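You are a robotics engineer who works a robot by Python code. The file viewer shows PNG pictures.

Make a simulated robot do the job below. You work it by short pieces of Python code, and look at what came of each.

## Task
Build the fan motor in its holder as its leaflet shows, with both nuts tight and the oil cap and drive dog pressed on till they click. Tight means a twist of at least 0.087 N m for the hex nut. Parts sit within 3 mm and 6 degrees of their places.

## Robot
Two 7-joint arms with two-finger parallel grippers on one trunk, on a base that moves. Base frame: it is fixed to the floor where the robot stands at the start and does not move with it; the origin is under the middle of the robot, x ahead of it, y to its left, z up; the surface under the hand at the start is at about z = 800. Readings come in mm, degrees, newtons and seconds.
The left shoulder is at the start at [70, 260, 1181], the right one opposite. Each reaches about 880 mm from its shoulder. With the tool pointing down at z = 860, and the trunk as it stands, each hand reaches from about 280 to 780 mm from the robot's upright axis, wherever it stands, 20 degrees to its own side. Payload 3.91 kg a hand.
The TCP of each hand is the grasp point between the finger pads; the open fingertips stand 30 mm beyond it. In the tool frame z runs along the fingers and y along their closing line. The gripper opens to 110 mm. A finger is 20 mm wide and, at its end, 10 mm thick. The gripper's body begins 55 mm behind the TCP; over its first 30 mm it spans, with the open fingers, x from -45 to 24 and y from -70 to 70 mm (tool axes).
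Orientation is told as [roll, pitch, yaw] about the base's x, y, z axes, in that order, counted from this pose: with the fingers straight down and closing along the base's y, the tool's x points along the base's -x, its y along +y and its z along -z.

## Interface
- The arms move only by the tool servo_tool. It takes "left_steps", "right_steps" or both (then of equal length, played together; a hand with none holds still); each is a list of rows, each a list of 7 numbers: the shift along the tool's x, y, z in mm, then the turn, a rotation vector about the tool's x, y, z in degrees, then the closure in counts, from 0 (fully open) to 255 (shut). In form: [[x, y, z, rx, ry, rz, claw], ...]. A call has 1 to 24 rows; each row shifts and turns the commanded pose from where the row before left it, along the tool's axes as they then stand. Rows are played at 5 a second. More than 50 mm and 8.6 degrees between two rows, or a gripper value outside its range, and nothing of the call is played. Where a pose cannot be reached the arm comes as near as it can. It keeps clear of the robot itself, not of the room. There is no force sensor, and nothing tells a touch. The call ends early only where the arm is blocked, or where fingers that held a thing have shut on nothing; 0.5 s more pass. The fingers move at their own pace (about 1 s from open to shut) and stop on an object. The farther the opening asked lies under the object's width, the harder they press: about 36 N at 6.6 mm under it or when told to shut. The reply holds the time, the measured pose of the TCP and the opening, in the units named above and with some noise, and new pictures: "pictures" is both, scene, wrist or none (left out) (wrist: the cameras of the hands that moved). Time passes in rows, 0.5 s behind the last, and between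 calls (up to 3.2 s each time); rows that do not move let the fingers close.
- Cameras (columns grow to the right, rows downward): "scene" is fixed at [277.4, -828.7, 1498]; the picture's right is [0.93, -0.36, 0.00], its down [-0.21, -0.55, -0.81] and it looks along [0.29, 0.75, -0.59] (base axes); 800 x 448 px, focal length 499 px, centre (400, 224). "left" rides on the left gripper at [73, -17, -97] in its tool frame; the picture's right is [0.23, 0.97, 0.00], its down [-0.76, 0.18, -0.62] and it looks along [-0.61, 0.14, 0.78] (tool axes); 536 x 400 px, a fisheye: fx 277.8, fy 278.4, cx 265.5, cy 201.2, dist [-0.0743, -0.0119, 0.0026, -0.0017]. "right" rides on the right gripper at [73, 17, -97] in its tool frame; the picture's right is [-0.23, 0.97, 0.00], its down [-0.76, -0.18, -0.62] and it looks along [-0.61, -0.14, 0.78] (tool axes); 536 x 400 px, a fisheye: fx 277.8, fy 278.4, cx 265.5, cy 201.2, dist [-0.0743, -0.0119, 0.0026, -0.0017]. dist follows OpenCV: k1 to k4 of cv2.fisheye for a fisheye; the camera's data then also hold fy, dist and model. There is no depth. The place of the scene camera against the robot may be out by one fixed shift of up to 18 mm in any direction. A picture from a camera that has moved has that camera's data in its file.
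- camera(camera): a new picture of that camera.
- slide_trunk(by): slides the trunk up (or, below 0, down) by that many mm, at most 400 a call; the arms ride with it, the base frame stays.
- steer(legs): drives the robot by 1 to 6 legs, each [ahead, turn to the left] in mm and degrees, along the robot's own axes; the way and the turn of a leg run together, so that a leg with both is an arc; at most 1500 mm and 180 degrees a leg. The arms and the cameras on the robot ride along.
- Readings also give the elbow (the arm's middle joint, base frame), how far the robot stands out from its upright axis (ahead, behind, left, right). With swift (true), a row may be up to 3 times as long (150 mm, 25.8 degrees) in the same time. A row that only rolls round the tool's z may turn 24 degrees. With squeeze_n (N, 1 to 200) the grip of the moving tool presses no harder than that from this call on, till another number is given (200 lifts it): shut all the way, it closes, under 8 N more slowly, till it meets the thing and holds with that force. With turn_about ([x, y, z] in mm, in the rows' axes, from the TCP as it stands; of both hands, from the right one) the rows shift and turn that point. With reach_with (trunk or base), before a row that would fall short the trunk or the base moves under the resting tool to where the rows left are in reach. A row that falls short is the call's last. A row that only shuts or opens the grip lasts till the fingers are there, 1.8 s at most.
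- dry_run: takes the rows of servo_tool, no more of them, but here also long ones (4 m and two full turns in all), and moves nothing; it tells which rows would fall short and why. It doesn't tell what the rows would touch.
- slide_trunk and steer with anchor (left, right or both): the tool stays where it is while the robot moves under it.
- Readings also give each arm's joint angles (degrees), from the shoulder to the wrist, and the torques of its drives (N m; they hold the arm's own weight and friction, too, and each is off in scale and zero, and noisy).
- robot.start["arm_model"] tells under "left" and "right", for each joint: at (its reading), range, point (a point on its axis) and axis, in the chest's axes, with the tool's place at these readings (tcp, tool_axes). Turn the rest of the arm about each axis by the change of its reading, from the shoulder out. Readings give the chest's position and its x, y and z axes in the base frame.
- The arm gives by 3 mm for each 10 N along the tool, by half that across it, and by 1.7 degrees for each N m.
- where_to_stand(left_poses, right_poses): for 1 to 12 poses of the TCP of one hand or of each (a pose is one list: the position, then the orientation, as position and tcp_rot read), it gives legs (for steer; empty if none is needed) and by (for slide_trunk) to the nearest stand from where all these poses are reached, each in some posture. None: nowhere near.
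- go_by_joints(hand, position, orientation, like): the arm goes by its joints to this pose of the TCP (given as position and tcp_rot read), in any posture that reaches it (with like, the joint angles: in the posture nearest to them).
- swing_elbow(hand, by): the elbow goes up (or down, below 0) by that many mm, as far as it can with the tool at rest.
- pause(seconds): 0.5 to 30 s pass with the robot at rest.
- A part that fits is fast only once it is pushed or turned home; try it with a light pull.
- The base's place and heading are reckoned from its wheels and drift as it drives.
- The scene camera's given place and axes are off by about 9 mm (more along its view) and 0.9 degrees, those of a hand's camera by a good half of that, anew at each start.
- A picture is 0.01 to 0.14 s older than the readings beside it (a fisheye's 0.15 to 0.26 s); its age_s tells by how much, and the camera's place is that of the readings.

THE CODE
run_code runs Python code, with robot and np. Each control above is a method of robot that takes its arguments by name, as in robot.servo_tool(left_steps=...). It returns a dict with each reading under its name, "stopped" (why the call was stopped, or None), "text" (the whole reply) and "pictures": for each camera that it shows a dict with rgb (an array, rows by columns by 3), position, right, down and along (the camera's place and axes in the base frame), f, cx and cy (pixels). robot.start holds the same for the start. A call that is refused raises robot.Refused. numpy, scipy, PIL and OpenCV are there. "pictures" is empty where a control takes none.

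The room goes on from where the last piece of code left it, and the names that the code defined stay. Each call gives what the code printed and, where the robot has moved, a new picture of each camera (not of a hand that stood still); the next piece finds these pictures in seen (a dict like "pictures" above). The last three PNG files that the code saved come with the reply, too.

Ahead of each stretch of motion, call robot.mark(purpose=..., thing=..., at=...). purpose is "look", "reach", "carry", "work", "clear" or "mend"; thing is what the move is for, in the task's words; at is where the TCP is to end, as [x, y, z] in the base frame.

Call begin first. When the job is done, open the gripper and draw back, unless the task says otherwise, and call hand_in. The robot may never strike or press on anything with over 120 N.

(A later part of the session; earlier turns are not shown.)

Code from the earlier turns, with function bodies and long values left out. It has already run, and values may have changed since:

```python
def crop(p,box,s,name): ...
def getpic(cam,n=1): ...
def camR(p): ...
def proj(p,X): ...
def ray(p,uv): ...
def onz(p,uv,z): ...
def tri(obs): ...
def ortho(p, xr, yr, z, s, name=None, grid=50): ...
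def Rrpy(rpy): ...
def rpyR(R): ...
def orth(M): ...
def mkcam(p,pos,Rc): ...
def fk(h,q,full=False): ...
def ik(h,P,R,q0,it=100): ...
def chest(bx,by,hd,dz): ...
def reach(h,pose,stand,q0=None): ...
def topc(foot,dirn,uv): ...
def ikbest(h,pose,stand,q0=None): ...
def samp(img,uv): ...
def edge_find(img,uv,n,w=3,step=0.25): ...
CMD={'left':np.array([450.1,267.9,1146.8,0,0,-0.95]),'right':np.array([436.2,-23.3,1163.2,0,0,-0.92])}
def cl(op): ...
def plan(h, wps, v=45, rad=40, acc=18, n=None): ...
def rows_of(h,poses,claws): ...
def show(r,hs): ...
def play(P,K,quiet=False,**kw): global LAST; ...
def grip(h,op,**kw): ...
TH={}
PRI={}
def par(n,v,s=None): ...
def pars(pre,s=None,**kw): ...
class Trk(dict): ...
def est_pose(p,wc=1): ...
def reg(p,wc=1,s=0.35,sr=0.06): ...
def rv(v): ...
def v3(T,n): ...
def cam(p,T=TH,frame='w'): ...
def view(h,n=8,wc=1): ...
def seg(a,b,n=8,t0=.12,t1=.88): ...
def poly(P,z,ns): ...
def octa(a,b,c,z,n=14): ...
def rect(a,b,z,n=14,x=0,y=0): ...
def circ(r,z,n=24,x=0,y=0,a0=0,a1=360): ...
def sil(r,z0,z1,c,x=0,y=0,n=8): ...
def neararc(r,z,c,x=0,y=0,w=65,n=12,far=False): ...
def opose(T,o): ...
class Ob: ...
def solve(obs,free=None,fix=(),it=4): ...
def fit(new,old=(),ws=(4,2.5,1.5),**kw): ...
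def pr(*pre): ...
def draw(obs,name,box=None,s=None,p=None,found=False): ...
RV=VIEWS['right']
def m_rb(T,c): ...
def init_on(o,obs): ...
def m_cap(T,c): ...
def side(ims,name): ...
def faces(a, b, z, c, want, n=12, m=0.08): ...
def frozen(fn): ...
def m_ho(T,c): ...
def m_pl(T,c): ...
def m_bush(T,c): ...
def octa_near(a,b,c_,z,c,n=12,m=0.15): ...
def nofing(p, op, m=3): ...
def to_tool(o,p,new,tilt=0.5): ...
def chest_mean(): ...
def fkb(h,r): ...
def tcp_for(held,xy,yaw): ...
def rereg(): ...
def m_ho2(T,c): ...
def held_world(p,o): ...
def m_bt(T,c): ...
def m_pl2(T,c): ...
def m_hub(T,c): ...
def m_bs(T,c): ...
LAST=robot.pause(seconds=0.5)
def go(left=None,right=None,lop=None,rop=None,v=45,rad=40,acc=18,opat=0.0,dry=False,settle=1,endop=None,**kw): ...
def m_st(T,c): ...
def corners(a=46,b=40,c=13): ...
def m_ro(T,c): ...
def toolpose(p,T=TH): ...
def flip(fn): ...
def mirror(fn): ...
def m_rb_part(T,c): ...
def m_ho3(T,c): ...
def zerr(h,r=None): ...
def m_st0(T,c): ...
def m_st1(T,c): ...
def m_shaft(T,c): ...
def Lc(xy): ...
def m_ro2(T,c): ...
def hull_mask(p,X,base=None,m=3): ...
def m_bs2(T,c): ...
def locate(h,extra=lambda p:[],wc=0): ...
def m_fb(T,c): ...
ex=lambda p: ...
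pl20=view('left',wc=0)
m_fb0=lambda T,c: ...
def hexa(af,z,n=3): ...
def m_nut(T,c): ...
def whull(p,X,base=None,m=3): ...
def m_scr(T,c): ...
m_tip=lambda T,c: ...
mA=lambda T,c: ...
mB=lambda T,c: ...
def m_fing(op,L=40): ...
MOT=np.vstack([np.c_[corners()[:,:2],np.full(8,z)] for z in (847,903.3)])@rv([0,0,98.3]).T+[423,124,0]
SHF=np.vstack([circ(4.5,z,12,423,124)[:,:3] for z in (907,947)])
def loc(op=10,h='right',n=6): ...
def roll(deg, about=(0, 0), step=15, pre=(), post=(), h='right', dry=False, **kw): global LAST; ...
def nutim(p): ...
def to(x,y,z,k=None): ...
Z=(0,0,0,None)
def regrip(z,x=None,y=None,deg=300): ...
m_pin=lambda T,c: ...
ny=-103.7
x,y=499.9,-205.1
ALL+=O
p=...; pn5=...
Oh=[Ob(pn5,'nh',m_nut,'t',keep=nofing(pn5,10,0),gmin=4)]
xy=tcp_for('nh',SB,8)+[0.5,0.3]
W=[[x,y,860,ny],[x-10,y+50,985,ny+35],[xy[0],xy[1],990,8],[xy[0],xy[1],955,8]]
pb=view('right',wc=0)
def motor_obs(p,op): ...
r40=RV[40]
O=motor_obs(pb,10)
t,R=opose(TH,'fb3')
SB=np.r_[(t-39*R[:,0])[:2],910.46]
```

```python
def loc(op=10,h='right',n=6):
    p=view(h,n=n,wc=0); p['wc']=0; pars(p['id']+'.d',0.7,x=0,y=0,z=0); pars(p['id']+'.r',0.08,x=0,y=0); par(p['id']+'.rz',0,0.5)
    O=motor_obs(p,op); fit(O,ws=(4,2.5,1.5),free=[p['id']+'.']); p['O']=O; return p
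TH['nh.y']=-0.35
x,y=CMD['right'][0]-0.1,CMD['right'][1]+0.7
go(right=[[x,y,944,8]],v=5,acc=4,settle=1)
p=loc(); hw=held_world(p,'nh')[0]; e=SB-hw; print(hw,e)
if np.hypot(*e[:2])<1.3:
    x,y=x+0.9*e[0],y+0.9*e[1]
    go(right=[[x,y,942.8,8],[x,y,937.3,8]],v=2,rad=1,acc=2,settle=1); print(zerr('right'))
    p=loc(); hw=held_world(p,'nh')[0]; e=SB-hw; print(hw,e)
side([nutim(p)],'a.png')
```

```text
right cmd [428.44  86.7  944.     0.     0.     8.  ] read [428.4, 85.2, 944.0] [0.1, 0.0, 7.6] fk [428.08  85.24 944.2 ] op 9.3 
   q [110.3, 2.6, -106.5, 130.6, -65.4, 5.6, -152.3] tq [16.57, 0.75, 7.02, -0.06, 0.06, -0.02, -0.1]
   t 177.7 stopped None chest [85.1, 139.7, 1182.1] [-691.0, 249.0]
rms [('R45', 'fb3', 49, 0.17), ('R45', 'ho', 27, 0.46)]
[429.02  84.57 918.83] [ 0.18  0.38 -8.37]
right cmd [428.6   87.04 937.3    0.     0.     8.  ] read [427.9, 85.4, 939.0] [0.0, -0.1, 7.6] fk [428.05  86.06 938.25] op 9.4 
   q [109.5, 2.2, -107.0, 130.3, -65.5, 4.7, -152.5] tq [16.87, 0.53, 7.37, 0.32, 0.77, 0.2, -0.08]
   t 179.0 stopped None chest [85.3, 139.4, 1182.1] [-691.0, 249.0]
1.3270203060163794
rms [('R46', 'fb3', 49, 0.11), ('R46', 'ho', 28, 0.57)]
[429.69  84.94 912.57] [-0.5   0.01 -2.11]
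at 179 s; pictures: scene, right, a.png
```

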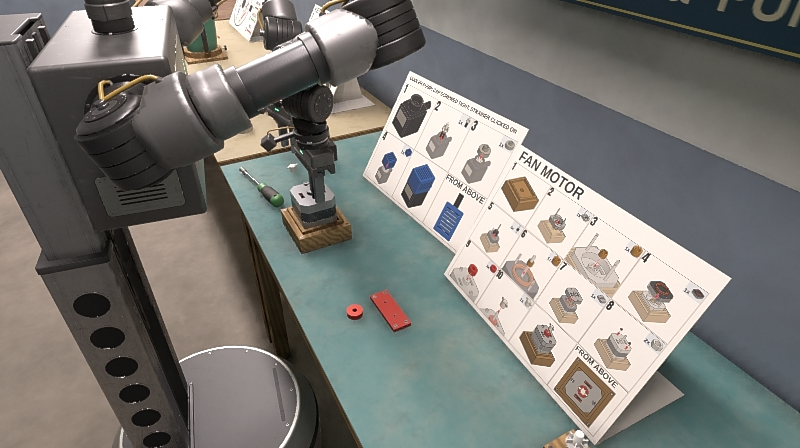

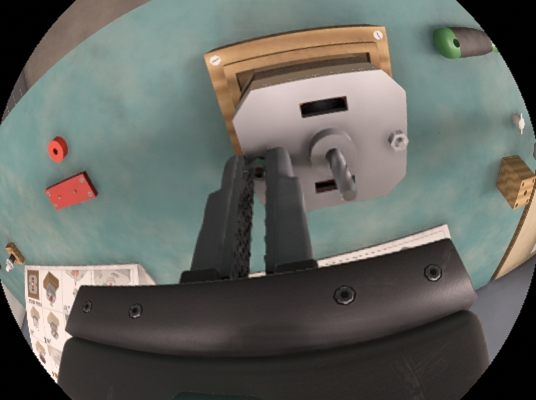

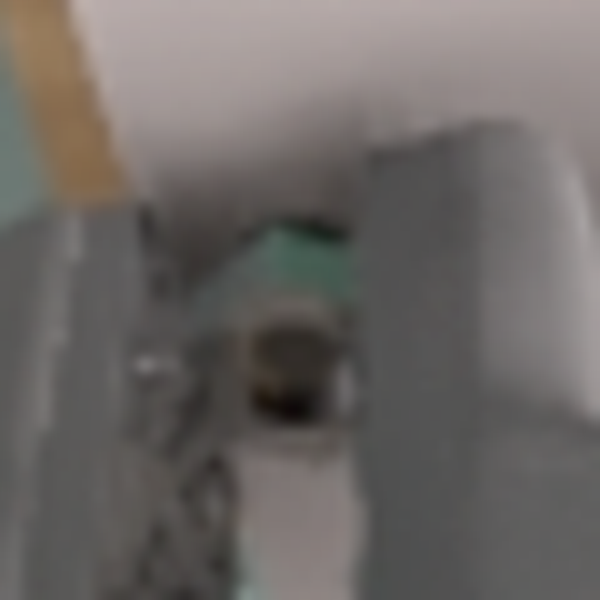

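```python
roll(300,dry=True)
robot.mark(purpose="work",thing="screw the second hex nut down",at=[SB[0],SB[1],935])
roll(300,(0.55,-0.2),step=16,pre=[(-0.1,-0.5,-1.2,None)],post=[Z,Z])
p=loc(); hw=held_world(p,'nh')[0]; print(hw,SB-hw); ims=[nutim(p).resize((400,400))]
side(ims,'a.png')
assert hw[2]<912.1 and LAST['right_opening']<9.7
ax,ay=429.0,86.1
for z in (936.9,936.1,935.5):
    regrip(z,ax,ay)
    assert 9<LAST['right_opening']<9.9
    roll(300,step=19,pre=[(0,0,-0.7,None)],post=[Z])
    p=loc(); print(toolpose(p)[0]); ims.append(nutim(p).resize((400,400)))
    if LAST['right_opening']>9.7 or abs(LAST['right_joint torques'][6]+0.09)>0.1: break
side(ims,'a.png')
```

```text
every row is in reach
right cmd [ 428.68   85.99  936.1     0.      0.   -292.  ] read [426.5, 85.3, 936.9] [0.1, -0.5, 67.6] fk [428.5   85.4  937.55] op 9.2 
   q [107.9, 3.1, -105.4, 130.4, -67.4, 4.3, 147.3] tq [15.55, 0.91, 6.73, 0.02, 0.11, -0.1, -0.08]
   t 183.5 stopped None chest [84.9, 139.6, 1181.8] [-691.0, 249.0]
rms [('R47', 'fb3', 38, 0.14), ('R47', 'ho', 29, 0.67)]
[429.67  85.6  909.81] [-0.47 -0.65  0.65]
right cmd [429.   86.1 936.9   0.    0.    8. ] read [429.4, 84.7, 935.8] [0.3, 0.0, 7.9] fk [428.63  85.22 935.59] op 9.2 
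   q [108.8, 2.7, -107.0, 130.2, -65.6, 4.3, -153.1] tq [17.16, 1.28, 6.55, 0.91, -0.28, 0.31, -0.11]
   t 188.2 stopped None chest [85.3, 140.0, 1182.5] [-691.0, 249.0]
right cmd [ 429.    86.1  936.2    0.     0.  -292. ] read [428.8, 85.8, 935.4] [0.1, -0.1, 67.9] fk [427.69  85.89 935.23] op 9.2 
   q [107.2, 2.9, -105.1, 130.2, -68.1, 4.2, 146.9] tq [20.27, 2.13, 8.92, -0.29, -0.21, -0.03, -0.08]
   t 192.7 stopped None chest [85.4, 139.5, 1182.2] [-691.0, 249.0]
rms [('R48', 'fb3', 37, 0.19), ('R48', 'ho', 28, 0.59)]
[429.36  84.96 934.76]
right cmd [429.   86.1 936.1   0.    0.    8. ] read [428.6, 85.5, 939.1] [0.2, 0.1, 8.1] fk [428.32  85.25 939.05] op 9.2 
   q [109.8, 2.6, -107.3, 130.4, -64.8, 4.8, -153.2] tq [16.83, 1.78, 6.57, 0.81, -0.29, 0.3, -0.12]
   t 197.4 stopped None chest [85.3, 140.1, 1182.1] [-691.0, 249.0]
right cmd [ 429.    86.1  935.4    0.     0.  -292. ] read [428.5, 85.0, 938.4] [-0.1, -0.4, 67.6] fk [428.33  85.02 938.9 ] op 9.2 
   q [107.7, 3.2, -104.8, 130.5, -68.1, 4.5, 147.4] tq [16.45, 1.48, 6.66, 1.0, -0.41, 0.39, -0.09]
   t 201.3 stopped None chest [84.2, 140.7, 1179.9] [-691.0, 249.0]
rms [('R49', 'fb3', 36, 0.25), ('R49', 'ho', 21, 0.46)]
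[428.89  84.28 937.79]
right cmd [429.   86.1 935.5   0.    0.    8. ] read [428.9, 85.3, 938.0] [0.1, -0.2, 8.2] fk [429.31  85.55 937.16] op 9.2 
   q [109.5, 2.4, -107.4, 130.1, -65.1, 4.6, -153.3] tq [14.77, 0.43, 6.14, -0.07, 0.22, -0.14, -0.15]
   t 206.5 stopped None chest [85.2, 140.7, 1180.6] [-691.0, 249.0]
right cmd [ 429.    86.1  934.8    0.     0.  -292. ] read [427.9, 87.1, 936.3] [-0.1, -0.1, 67.8] fk [429.06  86.12 935.42] op 9.2 
   q [107.4, 2.8, -105.3, 130.0, -68.0, 4.2, 147.0] tq [15.84, 1.03, 6.9, -0.3, 0.46, 0.04, -0.07]
   t 210.4 stopped None chest [85.2, 140.9, 1181.8] [-691.0, 249.0]
rms [('R50', 'fb3', 36, 0.28), ('R50', 'ho', 24, 0.58)]
[429.07  84.99 936.24]
at 210 s; pictures: scene, right, a.png
```

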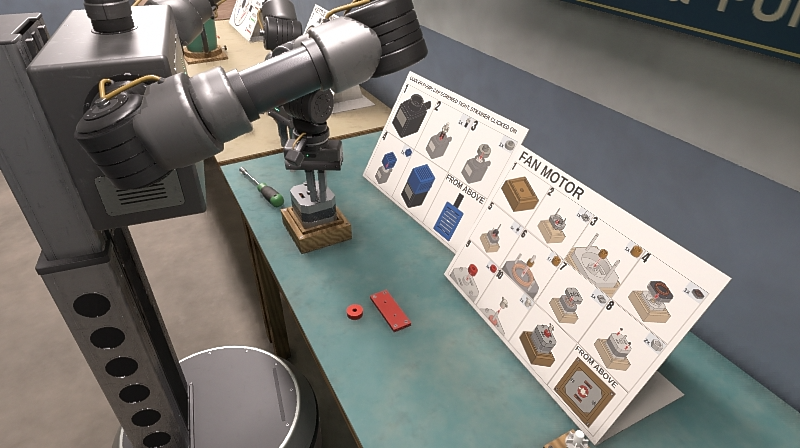

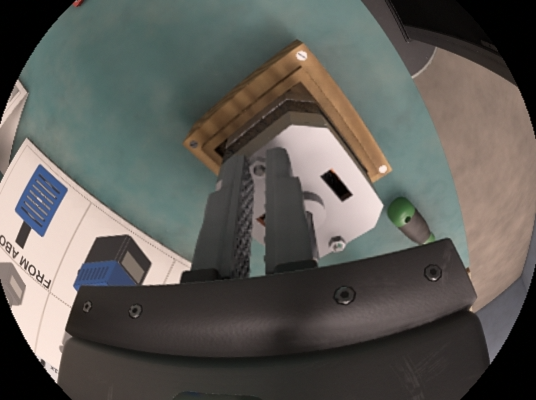

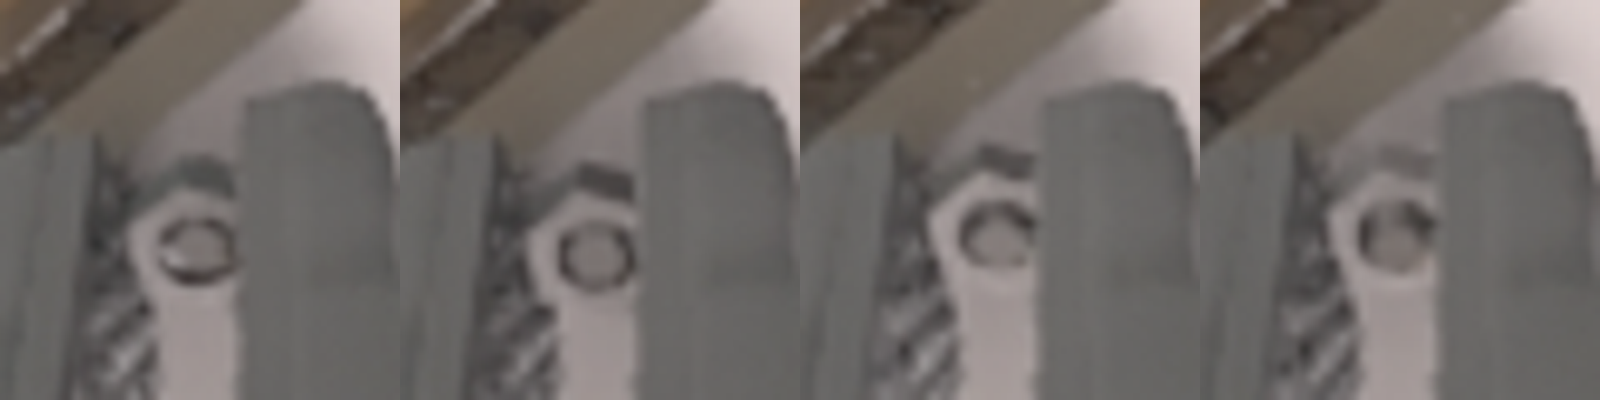

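```python
B7=-0.096
def final_stroke(steps):
    roll(-300,step=23.5,pre=[(0,0,0,cl(18)),to(ax,ay,935.0)],post=[Z])
    dz=np.clip(935.5-(zerr('right')+CMD['right'][2]),-1.2,0.8); print('dz',dz)
    ims=[]
    for i,d in enumerate(steps):
        roll(d,step=13,pre=[(0,0,dz,None),(0,0,0,255),(0,0,-0.3,None)] if i==0 else [])
        p=view('right',4); ims.append(nutim(p).resize((300,300)))
        if LAST['right_opening']>9.6 or LAST['right_joint torques'][6]-B7>0.1: break
    side(ims,'a.png')
final_stroke([75,45,45,45,45,45])
```

```text
right cmd [429.   86.1 935.    0.    0.    8. ] read [427.8, 85.0, 935.4] [0.1, 0.1, 8.2] fk [428.91  85.44 935.72] op 18.3 
   q [109.1, 2.5, -107.3, 130.1, -65.3, 4.4, -153.4] tq [17.46, 1.72, 7.3, 0.08, 0.01, 0.16, -0.09]
   t 214.1 stopped None chest [84.2, 140.3, 1180.0] [-691.0, 249.0]
dz -0.06024788998956865
right cmd [429.    86.1  934.64   0.     0.   -67.  ] read [427.9, 85.8, 933.9] [0.1, 0.1, -67.1] fk [427.98  85.27 935.27] op 9.4 
   q [108.8, 2.5, -107.0, 130.3, -65.7, 4.2, -77.9] tq [16.55, 1.15, 6.19, 0.76, -0.66, 0.66, -0.07]
   t 217.0 stopped None chest [86.1, 140.6, 1181.5] [-691.0, 249.0]
right cmd [ 429.     86.1   934.64    0.      0.   -112.  ] read [428.4, 85.7, 933.8] [0.1, 0.4, -112.1] fk [428.5   85.37 935.96] op 9.4 
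   q [108.6, 2.7, -106.6, 130.4, -66.1, 4.0, -32.9] tq [16.35, 1.85, 6.31, 0.85, -0.42, 0.33, -0.09]
   t 218.2 stopped None chest [85.0, 139.8, 1179.7] [-691.0, 249.0]
right cmd [ 429.     86.1   934.64    0.      0.   -157.  ] read [429.9, 84.9, 935.0] [-0.1, 0.3, -157.3] fk [428.79  85.15 934.64] op 9.4 
   q [107.9, 2.8, -106.1, 130.3, -67.0, 3.8, 12.1] tq [16.2, 1.78, 6.11, 1.51, -0.63, 0.64, -0.07]
   t 219.6 stopped None chest [85.5, 140.6, 1181.9] [-691.0, 249.0]
right cmd [ 429.     86.1   934.64    0.      0.   -202.  ] read [428.7, 85.1, 934.6] [-0.3, 0.0, 157.9] fk [428.38  84.67 934.83] op 9.4 
   q [107.5, 3.0, -105.6, 130.3, -67.6, 4.0, 57.0] tq [18.1, 0.11, 8.08, 0.74, 0.56, 0.25, -0.06]
   t 220.8 stopped None chest [86.6, 140.1, 1183.2] [-691.0, 249.0]
right cmd [ 429.     86.1   934.64    0.      0.   -247.  ] read [428.3, 85.0, 934.6] [0.1, 0.1, 113.1] fk [427.8   85.02 934.88] op 9.4 
   q [107.3, 2.8, -105.3, 130.1, -68.1, 4.4, 101.8] tq [17.94, 0.78, 8.52, -1.16, 0.22, -0.48, 0.01]
   t 222.1 stopped None chest [84.1, 139.7, 1181.7] [-691.0, 249.0]
at 222 s; pictures: scene, right, a.png
```

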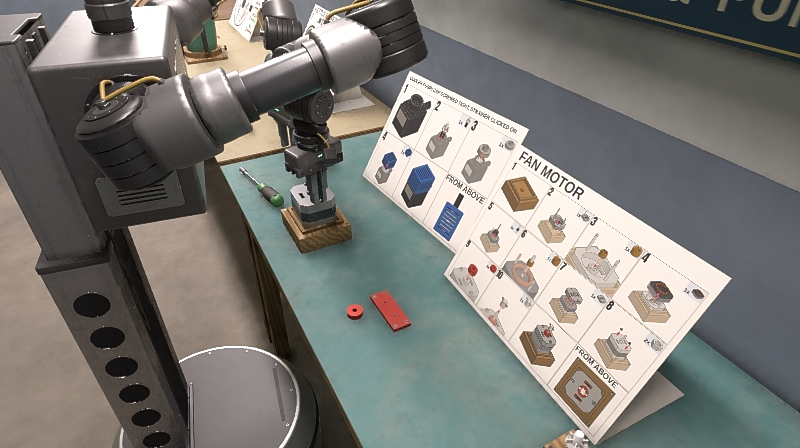

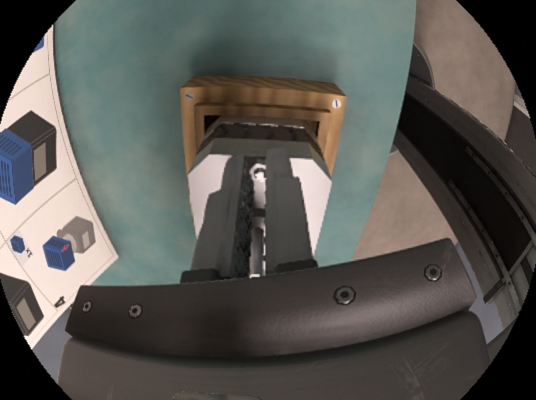

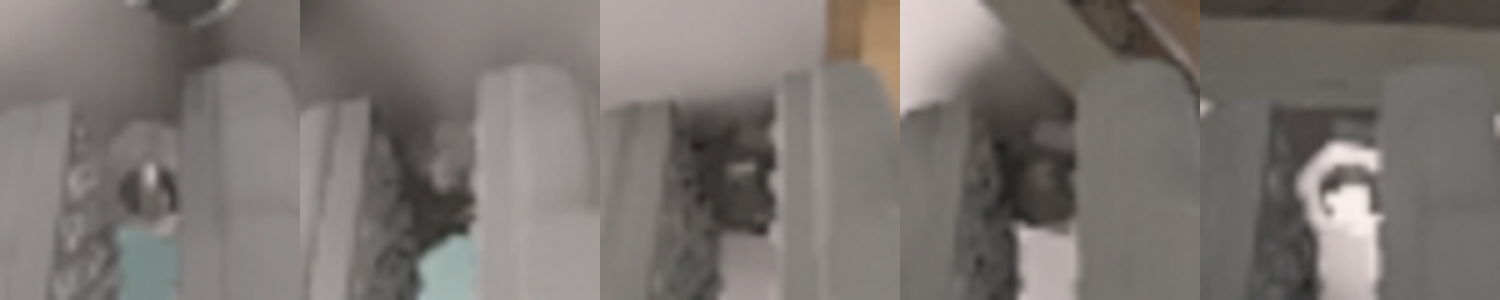

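```python
for i in range(5):
    roll(8,step=4,squeeze_n=24)
    tq=LAST['right_joint torques'][6]-B7; print('twist',round(tq,3))
    if tq>0.2 or LAST['right_opening']>9.6: break
p=loc(); print(toolpose(p)[0]); side([nutim(p)],'a.png')
```

```text
right cmd [ 429.     86.1   934.64    0.      0.   -255.  ] read [428.2, 85.0, 934.6] [0.2, 0.1, 105.1] fk [428.14  85.36 934.84] op 9.5 
   q [107.1, 2.9, -105.1, 130.0, -68.3, 4.4, 109.4] tq [17.76, 2.13, 7.61, -1.75, -0.07, -0.83, 0.06]
   t 222.8 stopped None chest [83.6, 139.9, 1181.7] [-691.0, 249.0]
twist 0.156
right cmd [ 429.     86.1   934.64    0.      0.   -263.  ] read [426.7, 84.3, 933.9] [0.2, -0.1, 97.4] fk [428.69  84.76 935.22] op 9.7 
   q [107.7, 3.0, -105.8, 130.0, -67.3, 4.5, 117.1] tq [18.33, 2.2, 8.06, -1.41, 0.12, -0.83, -0.01]
   t 223.4 stopped None chest [84.3, 140.3, 1181.8] [-691.0, 249.0]
twist 0.086
rms [('R56', 'fb3', 25, 0.44), ('R56', 'ho', 38, 0.47)]
[428.98  84.07 934.61]
at 223 s; pictures: scene, right, a.png
```

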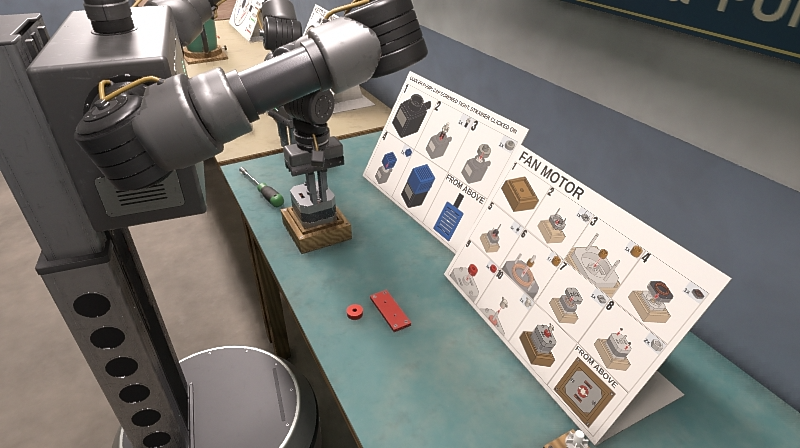

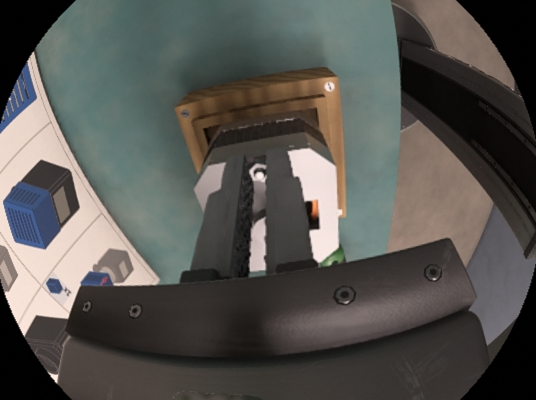

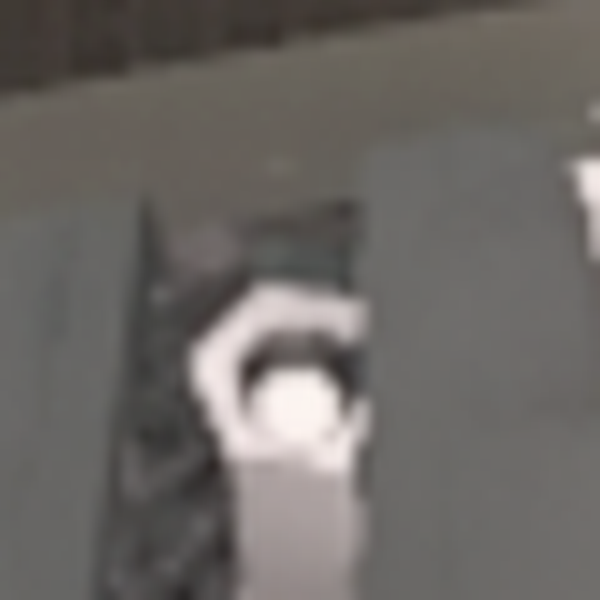

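```python
grip('right',0,squeeze_n=200); print('twist',round(LAST['right_joint torques'][6]-B7,3))
ims=[nutim(view('right',4)).resize((400,400))]
op0=LAST['right_opening']
for i in range(4):
    if LAST['right_opening']>9.5 or LAST['right_joint torques'][6]-B7>0.24: break
    roll(8,step=4); print('twist',round(LAST['right_joint torques'][6]-B7,3))
    ims.append(nutim(view('right',4)).resize((400,400)))
side(ims,'a.png')
```

```text
right cmd [ 429.     86.1   934.64    0.      0.   -263.  ] read [426.8, 84.2, 933.9] [0.2, -0.2, 97.2] fk [428.69  84.76 935.22] op 9.7 
   q [107.7, 3.0, -105.8, 130.0, -67.3, 4.5, 117.3] tq [17.99, 1.87, 7.32, -1.6, -0.11, -0.75, 0.0]
   t 223.7 stopped None chest [84.4, 140.1, 1181.8] [-691.0, 249.0]
twist 0.096
at 224 s; pictures: scene, a.png
```

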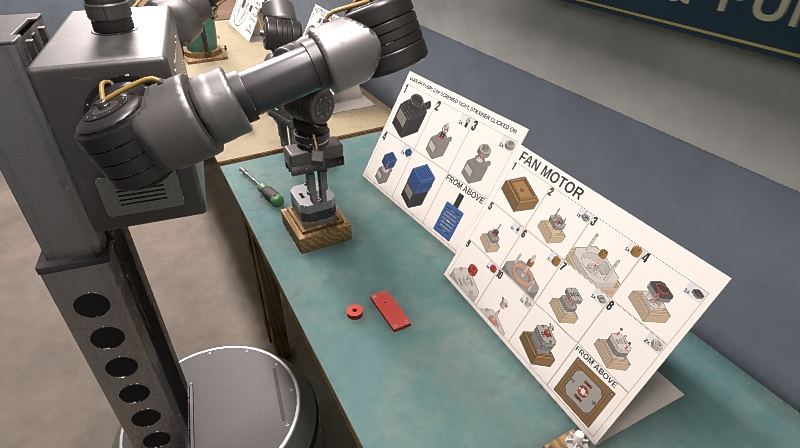

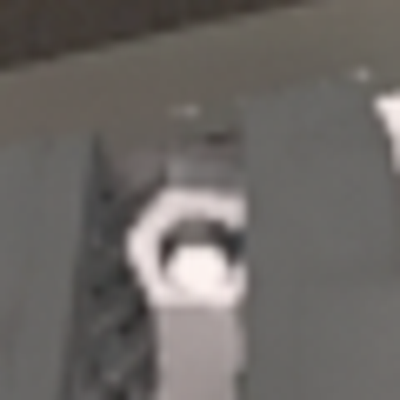

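```python
roll(-14,step=7,pre=[(0,0,0,cl(16)),(-0.3,-0.3,0.4,None)],post=[Z,(0,0,0,255)],squeeze_n=200); print('twist',round(LAST['right_joint torques'][6]-B7,3))
op0=LAST['right_opening']; ims=[nutim(view('right',4)).resize((300,300))]
def tighten(op0,ims,nmax=6):
    for i in range(nmax):
        roll(7,step=7,post=[Z]); tq=LAST['right_joint torques'][6]-B7; print('twist',round(tq,3))
        ims.append(nutim(view('right',4)).resize((300,300)))
        if LAST['right_opening']>op0+0.35 or tq>0.24: break
    side(ims,'a.png')
tighten(op0,ims)
```

```text
right cmd [ 428.7    85.8   935.04    0.      0.   -249.  ] read [427.8, 85.7, 934.8] [0.1, 0.0, 111.0] fk [427.14  85.03 936.05] op 9.2 
   q [107.7, 2.9, -105.5, 130.3, -67.5, 4.5, 103.9] tq [16.45, 0.55, 6.55, -0.34, 0.16, -0.01, -0.18]
   t 225.9 stopped None chest [85.3, 139.2, 1180.5] [-691.0, 249.0]
twist -0.084
right cmd [ 428.7    85.8   935.04    0.      0.   -256.  ] read [427.9, 85.4, 934.7] [0.2, -0.1, 104.3] fk [427.71  85.49 936.06] op 9.1 
   q [107.5, 3.0, -105.3, 130.1, -67.7, 4.6, 110.3] tq [17.15, 1.97, 7.24, -0.88, -0.41, -0.29, 0.08]
   t 226.5 stopped None chest [84.9, 139.2, 1180.5] [-691.0, 249.0]
twist 0.176
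right cmd [ 428.7    85.8   935.04    0.      0.   -263.  ] read [427.8, 85.3, 934.7] [-0.1, 0.0, 97.3] fk [427.98  84.92 935.78] op 9.1 
   q [107.4, 2.9, -105.2, 130.2, -68.1, 4.4, 117.6] tq [18.05, 1.22, 6.56, -0.65, -0.57, -0.36, 0.09]
   t 227.1 stopped None chest [84.9, 139.2, 1180.5] [-691.0, 249.0]
twist 0.186
right cmd [ 428.7    85.8   935.04    0.      0.   -270.  ] read [427.8, 85.2, 934.7] [0.1, -0.1, 90.5] fk [427.22  83.99 935.68] op 9.1 
   q [107.2, 3.1, -105.0, 130.4, -68.3, 4.4, 124.4] tq [17.21, 2.36, 6.45, -0.27, -0.95, -0.11, 0.14]
   t 227.7 stopped None chest [85.1, 139.7, 1180.5] [-691.0, 249.0]
twist 0.236
right cmd [ 428.7    85.8   935.04    0.      0.   -277.  ] read [427.5, 84.3, 934.9] [0.0, -0.1, 83.5] fk [427.58  84.33 935.64] op 9.4 
   q [107.0, 3.2, -104.8, 130.3, -68.5, 4.4, 131.3] tq [16.96, 2.22, 6.89, -0.91, -0.53, -0.4, 0.13]
   t 228.3 stopped None chest [84.2, 141.1, 1181.9] [-691.0, 249.0]
twist 0.226
right cmd [ 428.7    85.8   935.04    0.      0.   -284.  ] read [427.5, 84.0, 934.9] [0.3, -0.1, 76.5] fk [427.33  84.09 935.42] op 9.9 
   q [107.5, 3.2, -105.5, 130.3, -67.5, 4.5, 138.2] tq [17.85, 2.29, 7.14, -0.76, -0.52, -0.41, 0.12]
   t 228.9 stopped None chest [84.3, 141.2, 1182.1] [-691.0, 249.0]
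twist 0.216
at 229 s; pictures: scene, right, a.png
```

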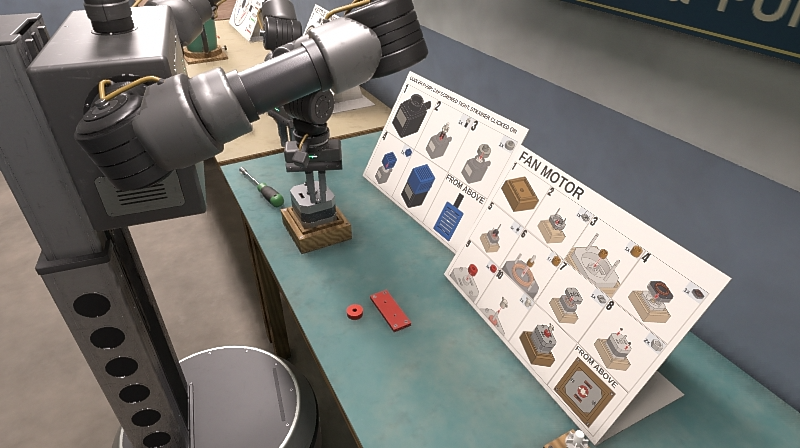

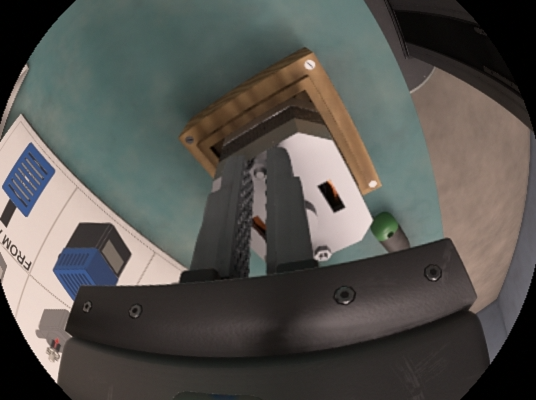

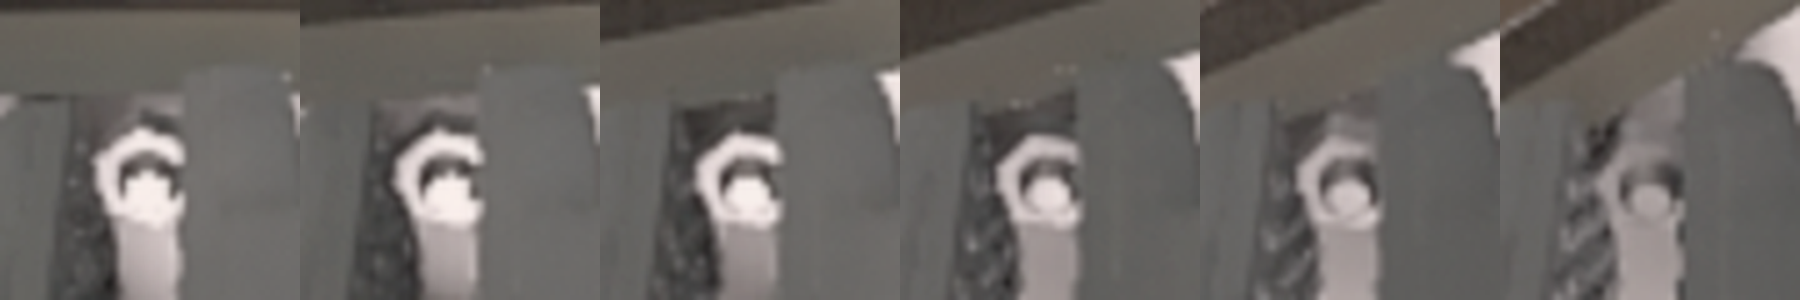

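```python
x,y=CMD['right'][:2]
robot.mark(purpose="reach",thing="first hex nut, to draw it up equally",at=[418,162.8,935.3])
play({'right':[CMD['right'].copy()]*2},{'right':[cl(20)]*2},quiet=True)
W=[[x,y,950,-284],[x,y,1000,-262],[418.2,163,1000,-221],[418.2,163,952,-199],[418.2,163,945,-199]]
go(right=W,rad=[5,22,22,3,0],dry=True)
go(right=W,rad=[5,22,22,3,0],v=30,acc=10,settle=2)
p=loc(20); print(toolpose(p)[0])
pars('nA.',0.7,x=417.9,y=162.3); par('nA.z',908.3,0.3); par('nA.a',11,20)
On=[Ob(p,'nA',lambda T,c:hexa(T['N.af'],0,5),keep=nofing(p,20,1),gmin=3)]; fit(On,free=['nA'],ws=(2.5,1.5)); pr('nA')
side([nutim(p),draw(On,None,box=(230,135,290,195),s=10)],'a.png')
```

```text
14 every row is in reach
right cmd [ 418.2  163.   945.     0.     0.  -199. ] read [418.0, 161.6, 945.0] [-0.3, -0.2, 160.9] fk [417.42 162.41 944.22] op 19.7 
   q [110.7, -8.7, -104.6, 120.7, -64.2, 8.7, 57.0] tq [15.51, 3.21, 7.17, -0.13, 0.03, 0.0, -0.11]
   t 234.4 stopped None chest [84.6, 139.8, 1182.6] [-691.0, 249.0]
rms [('R64', 'fb3', 65, 0.15), ('R64', 'ho', 22, 0.45)]
[418.25 162.89 945.16]
rms [('R64', 'nA', 22, 0.34)]
nA.x=418.37(0.15) nA.y=161.93(0.12) nA.z=908.25(0.29) nA.a=12.55(1.86)
at 234 s; pictures: scene, right, a.png
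```

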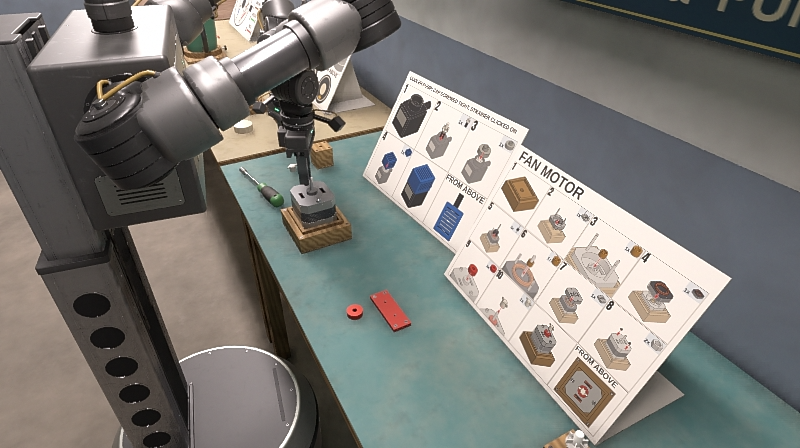

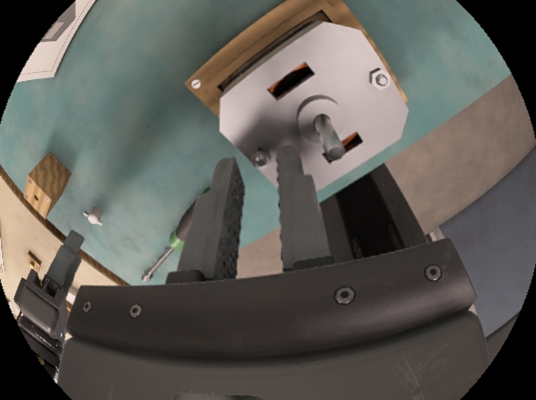

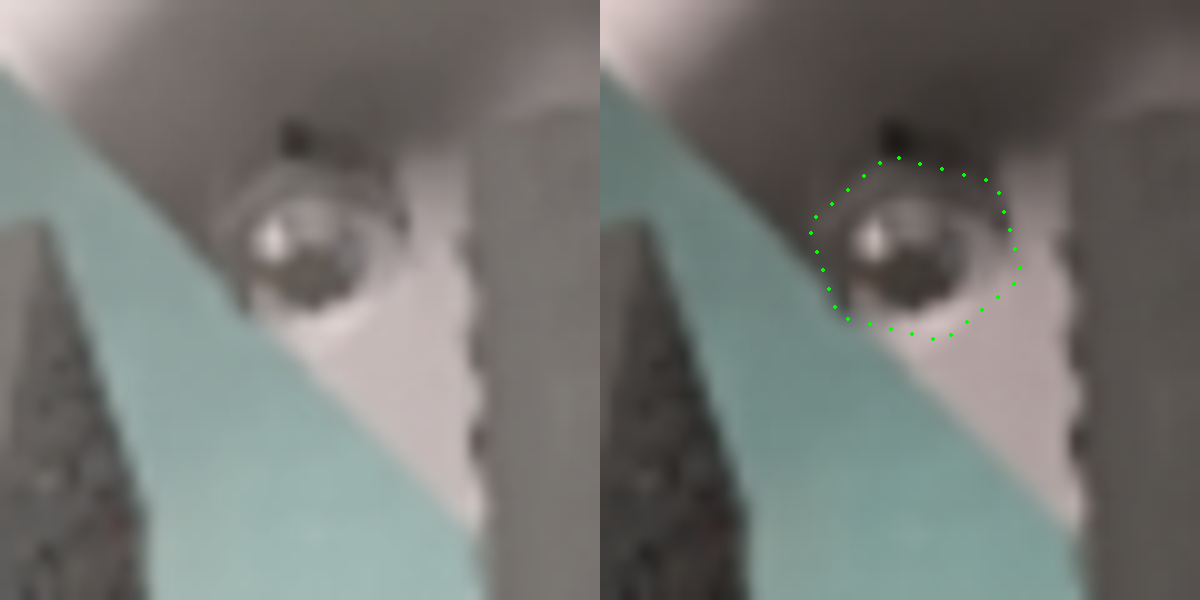

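```python
robot.mark(purpose="work",thing="draw the first hex nut up tight",at=[418.2,162.4,935])
go(right=[[418.2,162.5,934.9,-198.5]],v=6,acc=5,settle=1,endop=0)
op0=LAST['right_opening']; ims=[nutim(view('right',4)).resize((300,300))]
assert 8.7<op0<9.9
tighten(op0,ims)
```

```text
right cmd [ 418.2  162.5  934.9    0.     0.  -198.5] read [417.4, 161.4, 934.4] [-0.3, -0.2, 161.3] fk [417.28 162.15 934.47] op 9.0 
   q [109.5, -9.0, -105.6, 120.5, -64.0, 7.3, 56.3] tq [16.11, 3.08, 6.84, 0.55, -0.18, 0.23, -0.01]
   t 235.8 stopped None chest [84.8, 139.9, 1182.6] [-691.0, 249.0]
right cmd [ 418.2  162.5  934.9    0.     0.  -205.5] read [417.7, 161.2, 934.4] [-0.3, -0.3, 155.2] fk [417.49 161.62 934.15] op 9.1 
   q [109.1, -8.8, -105.3, 120.5, -64.5, 7.2, 62.3] tq [16.02, 3.45, 6.63, -0.09, -0.73, 0.25, 0.13]
   t 236.4 stopped None chest [84.7, 140.1, 1182.6] [-691.0, 249.0]
twist 0.226
right cmd [ 418.2  162.5  934.9    0.     0.  -212.5] read [417.8, 161.3, 934.4] [-0.1, -0.2, 148.0] fk [417.35 161.64 933.99] op 9.1 
   q [108.7, -8.8, -104.9, 120.4, -65.2, 7.2, 69.4] tq [15.85, 2.09, 7.44, -0.49, -0.05, 0.13, 0.15]
   t 237.0 stopped None chest [84.7, 139.5, 1182.6] [-691.0, 249.0]
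twist 0.246
at 237 s; pictures: scene, right, a.png
```

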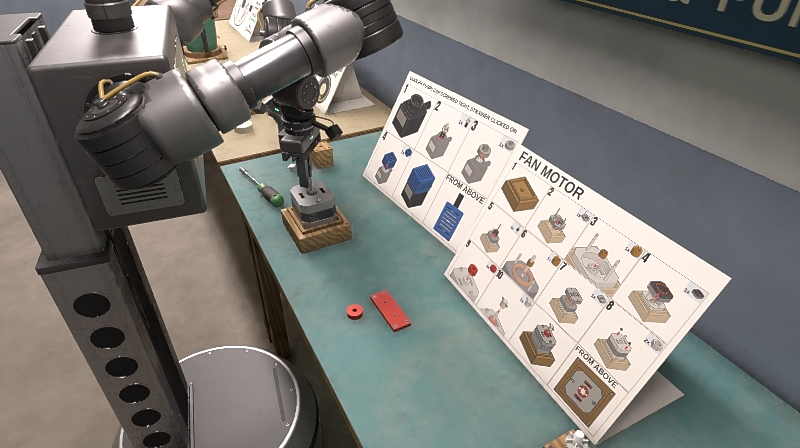

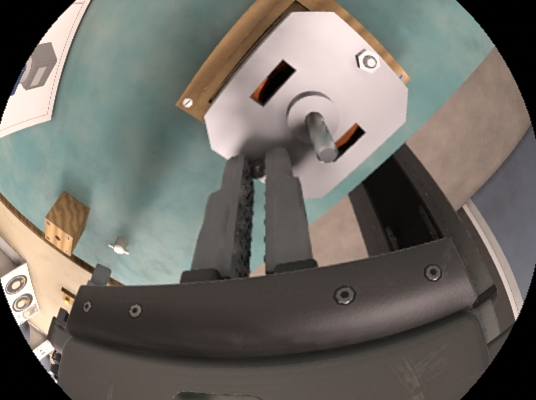

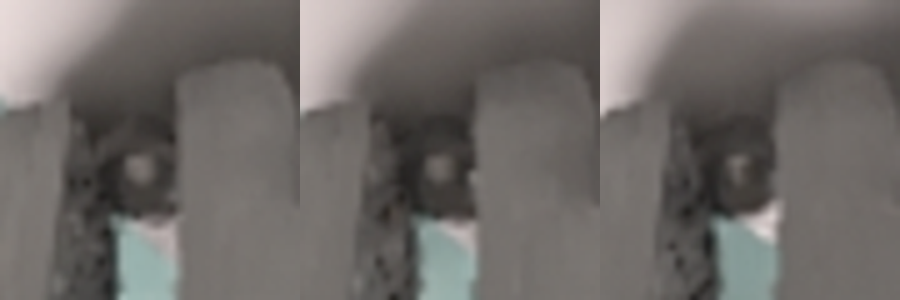

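```python
x,y=CMD['right'][:2]; yw=CMD['right'][5]
robot.mark(purpose="clear",thing="first hex nut",at=[x,y,1000])
play({'right':[CMD['right'].copy()]*2},{'right':[cl(20)]*2},quiet=True)
cx_,cy_=TH['cap.x'],TH['cap.y']+1.2
W=[[x,y,975,yw],[x+8,y-15,1003,yw+12],[470,-90,950,-112],[cx_,cy_,885,-82],[cx_,cy_,852,-82]]
go(right=W,rad=[12,20,60,22,0],dry=True)
robot.mark(purpose="reach",thing="oil cap",at=[cx_,cy_,833])
go(right=W,rad=[12,20,60,22,0],acc=13,v=47,settle=2,rop=48,opat=0.35)
p=view('right',wc=0); p['wc']=0; pc1=p
par('C.h',10,3)
def m_cap2(T,c): return np.vstack([circ(T['C.r'],0,32),circ(T['C.ri'],0,12),neararc(T['C.r'],-T['C.h'],c,w=50,n=12)])
O=[Ob(p,'cap',m_cap2),Ob(p,'pl',frozen(m_pl),keep=nofing(p,48))]; fit(O,ALL,ws=(3,2,1.5)); pr('cap','C.',p['id']); print(toolpose(p)[0])
draw(O,'a.png')
Ob_=[Ob(pl20,'fb2',lambda T,c:np.vstack([neararc(T['F.br'],0,c,w=60),neararc(T['F.br'],T['F.bh'],c,w=60)]))]; TH.update({'F.br':12,'F.bh':6}); fit(Ob_,free=['F.br','F.bh'],ws=(2.5,1.5)); pr('F.b')
```

```text
21 every row is in reach
right cmd [ 431.6  -161.31  852.      0.      0.    -82.  ] read [432.4, -163.2, 850.6] [0.0, 0.3, -82.0] fk [ 433.07 -161.98  852.14] op 48.2 
   q [98.6, 45.9, -121.0, 137.5, -68.1, -13.6, -101.7] tq [14.56, -1.48, 6.39, 2.09, 0.19, -0.06, -0.15]
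   t 242.7 stopped None chest [85.3, 139.5, 1180.1] [-691.0, 249.0]
rms [('R68', 'cap', 56, 0.16), ('R68', 'pl', 20, 0.22)]
cap.x=431.62(0.15) cap.y=-162.55(0.16) cap.z=810.47(0.29)
C.r=15.17(0.04) C.ri=4.43(0.03) C.h=10.20(0.25)
R68.dx=-0.14(0.15) R68.dy=0.44(0.16) R68.dz=-0.56(0.20) R68.rx=-0.00(0.06) R68.ry=0.02(0.06) R68.rz=0.02(0.05)
[ 433.31 -161.83  850.65]
rms [('L28', 'fb2', 24, 0.26)]
F.b=39.94(0.04) F.br=11.97(0.06) F.bh=7.86(0.17)
at 243 s; pictures: scene, right, a.png
```

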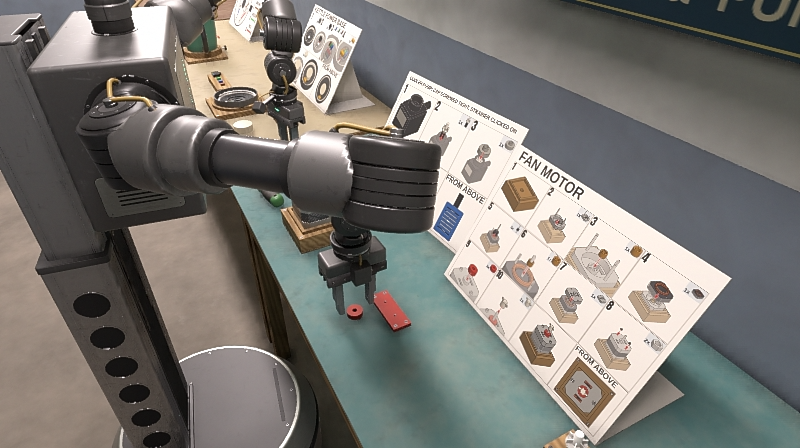

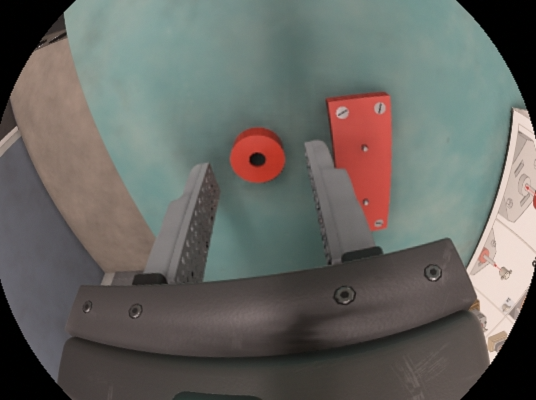

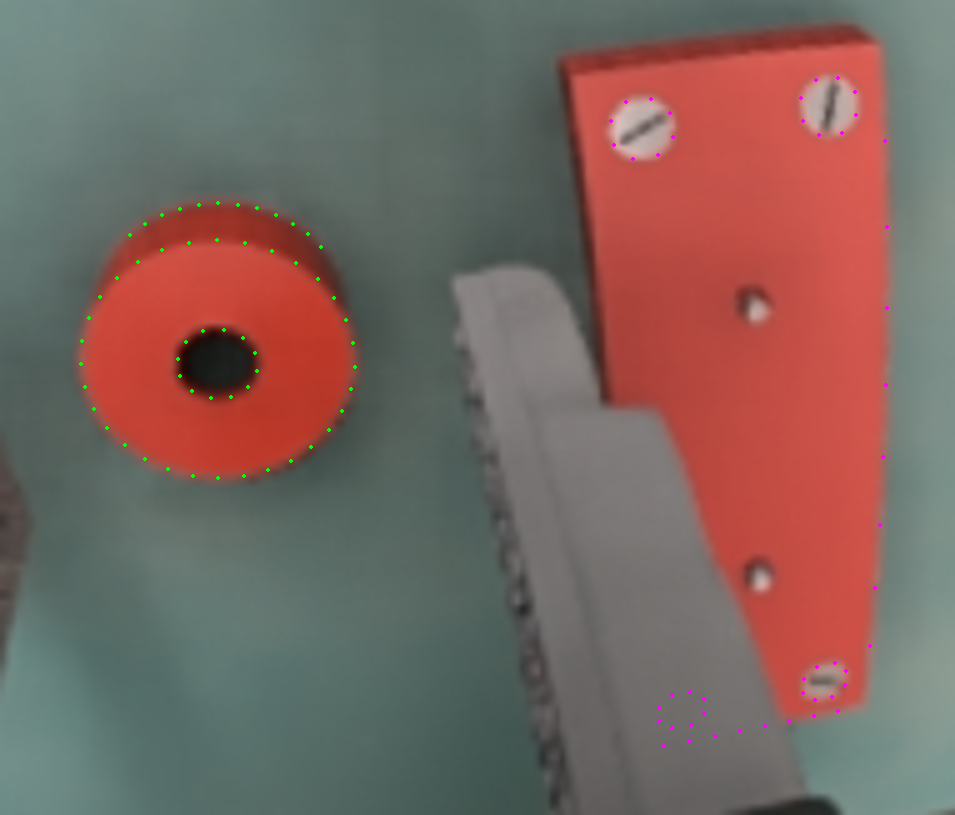

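```python
x,y=CMD['right'][0]-0.8,CMD['right'][1]-0.3
go(right=[[x,y,846,-82],[x,y,834.3,-82]],v=9,rad=3,acc=6,settle=1,endop=0)
p=view('right',wc=0); p['wc']=0; pc2=p
O=[Ob(p,'pl',frozen(m_pl),keep=nofing(p,30))]; fit(O,free=[p['id']+'.'],ws=(3,2,1.5)); to_tool('cap',p,'ch',0); pr('ch'); par('ch.z',TH['ch.z'],0.4); TH['ch.y']=0
Oh=[Ob(p,'ch',m_cap2,'t',keep=nofing(p,30,1))]; fit(Oh,free=['ch']); pr('ch')
assert 27<LAST['right_opening']<31 and abs(TH['ch.x'])<3
xy=tcp_for('ch',v3(TH,'fb3.'),-82)+[0,0.8]
W=[[x,y,860,-82],[468,-85,965,-82],[xy[0]+5,xy[1]-25,1010,-82],[xy[0],xy[1],1008,-82],[xy[0],xy[1],997,-82]]
go(right=W,rad=[10,60,12,6,0],dry=True)
robot.mark(purpose="carry",thing="oil cap over the shaft onto the boss",at=[xy[0],xy[1],937])
go(right=W,rad=[10,60,12,6,0],acc=10,settle=2)
p=view('right',wc=0); p['wc']=0; pc3=p
CX=np.vstack([circ(15.3,TH['ch.z'],x=TH['ch.x'])[:,:3],circ(15.3,TH['ch.z']-10,x=TH['ch.x'])[:,:3]])
pars('fb4.',x=TH['fb3.x'],y=TH['fb3.y'],a=TH['fb3.a']-0.5); par('fb4.z',903.3,0.2); pars(p['id']+'.d',0.7,x=0,y=0,z=0); par(p['id']+'.rz',0,0.2)
def motor_obs(p,op,X=None):
    k=whull(p,SHF,nofing(p,op))
    if HELDX is not None: k=hull_mask(p,HELDX,k)
    return [Ob(p,'fb4',m_fb0,keep=k),Ob(p,'ho',frozen(m_scr),keep=whull(p,MOT,k))]
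HELDX=CX
O=motor_obs(p,30); fit(O,ws=(3.5,2,1.5),free=['fb4',p['id']+'.']); pr('fb4',p['id'])
Oh=[Ob(p,'ch',m_cap2,'t',keep=nofing(p,30,1))]; fit(Oh,free=['ch'],ws=(2,1.5)); pr('ch'); print(held_world(p,'ch'))
draw(O+Oh+[Ob(p,'fb4',lambda T,c:np.vstack([sil(4,9,40,c),circ(3,42.3,10)]))],'a.png',box=(170,10,360,220))
```

```text
right cmd [ 430.8  -161.61  834.3     0.      0.    -82.  ] read [431.3, -163.9, 833.3] [0.0, 0.3, -82.0] fk [ 431.18 -163.35  835.22] op 28.2 
   q [95.7, 46.1, -121.4, 136.1, -67.2, -16.3, -103.4] tq [14.74, -1.27, 6.37, 2.24, 0.14, 0.04, -0.1]
   t 244.6 stopped None chest [85.6, 139.9, 1180.1] [-691.0, 249.0]
rms [('R69', 'pl', 32, 0.19)]
ch.x=-0.52(-1.00) ch.y=0.31(-1.00) ch.z=-23.50(-1.00)
rms [('R69', 'ch', 44, 0.24)]
ch.x=-0.31(0.15) ch.y=-0.08(0.07) ch.z=-23.32(0.26)
11 every row is in reach
right cmd [423.64 124.04 997.     0.     0.   -82.  ] read [421.1, 125.5, 995.7] [0.0, 0.2, -81.9] fk [421.94 124.75 998.06] op 28.3 
   q [116.6, -1.0, -99.7, 126.6, -65.8, 15.3, -60.3] tq [16.31, 2.34, 7.06, -0.81, 0.12, -0.02, -0.1]
   t 247.7 stopped None chest [85.0, 140.5, 1181.1] [-691.0, 249.0]
rms [('R70', 'fb4', 48, 0.14), ('R70', 'ho', 45, 0.16)]
fb4.x=423.01(0.12) fb4.y=123.31(0.16) fb4.a=97.46(0.21) fb4.z=903.28(0.18)
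R70.dx=0.93(0.18) R70.dy=-0.36(0.20) R70.dz=-0.21(0.22) R70.rx=-0.02(0.06) R70.ry=-0.03(0.06) R70.rz=-0.04(0.08)
rms [('R70', 'ch', 43, 0.39)]
ch.x=-0.27(0.16) ch.y=-0.14(0.07) ch.z=-23.72(0.26)
(array([422.55, 125.03, 973.18]), np.float64(-81.9794237838561), array([-0., -0.,  1.]))
at 248 s; pictures: scene, right, a.png
```

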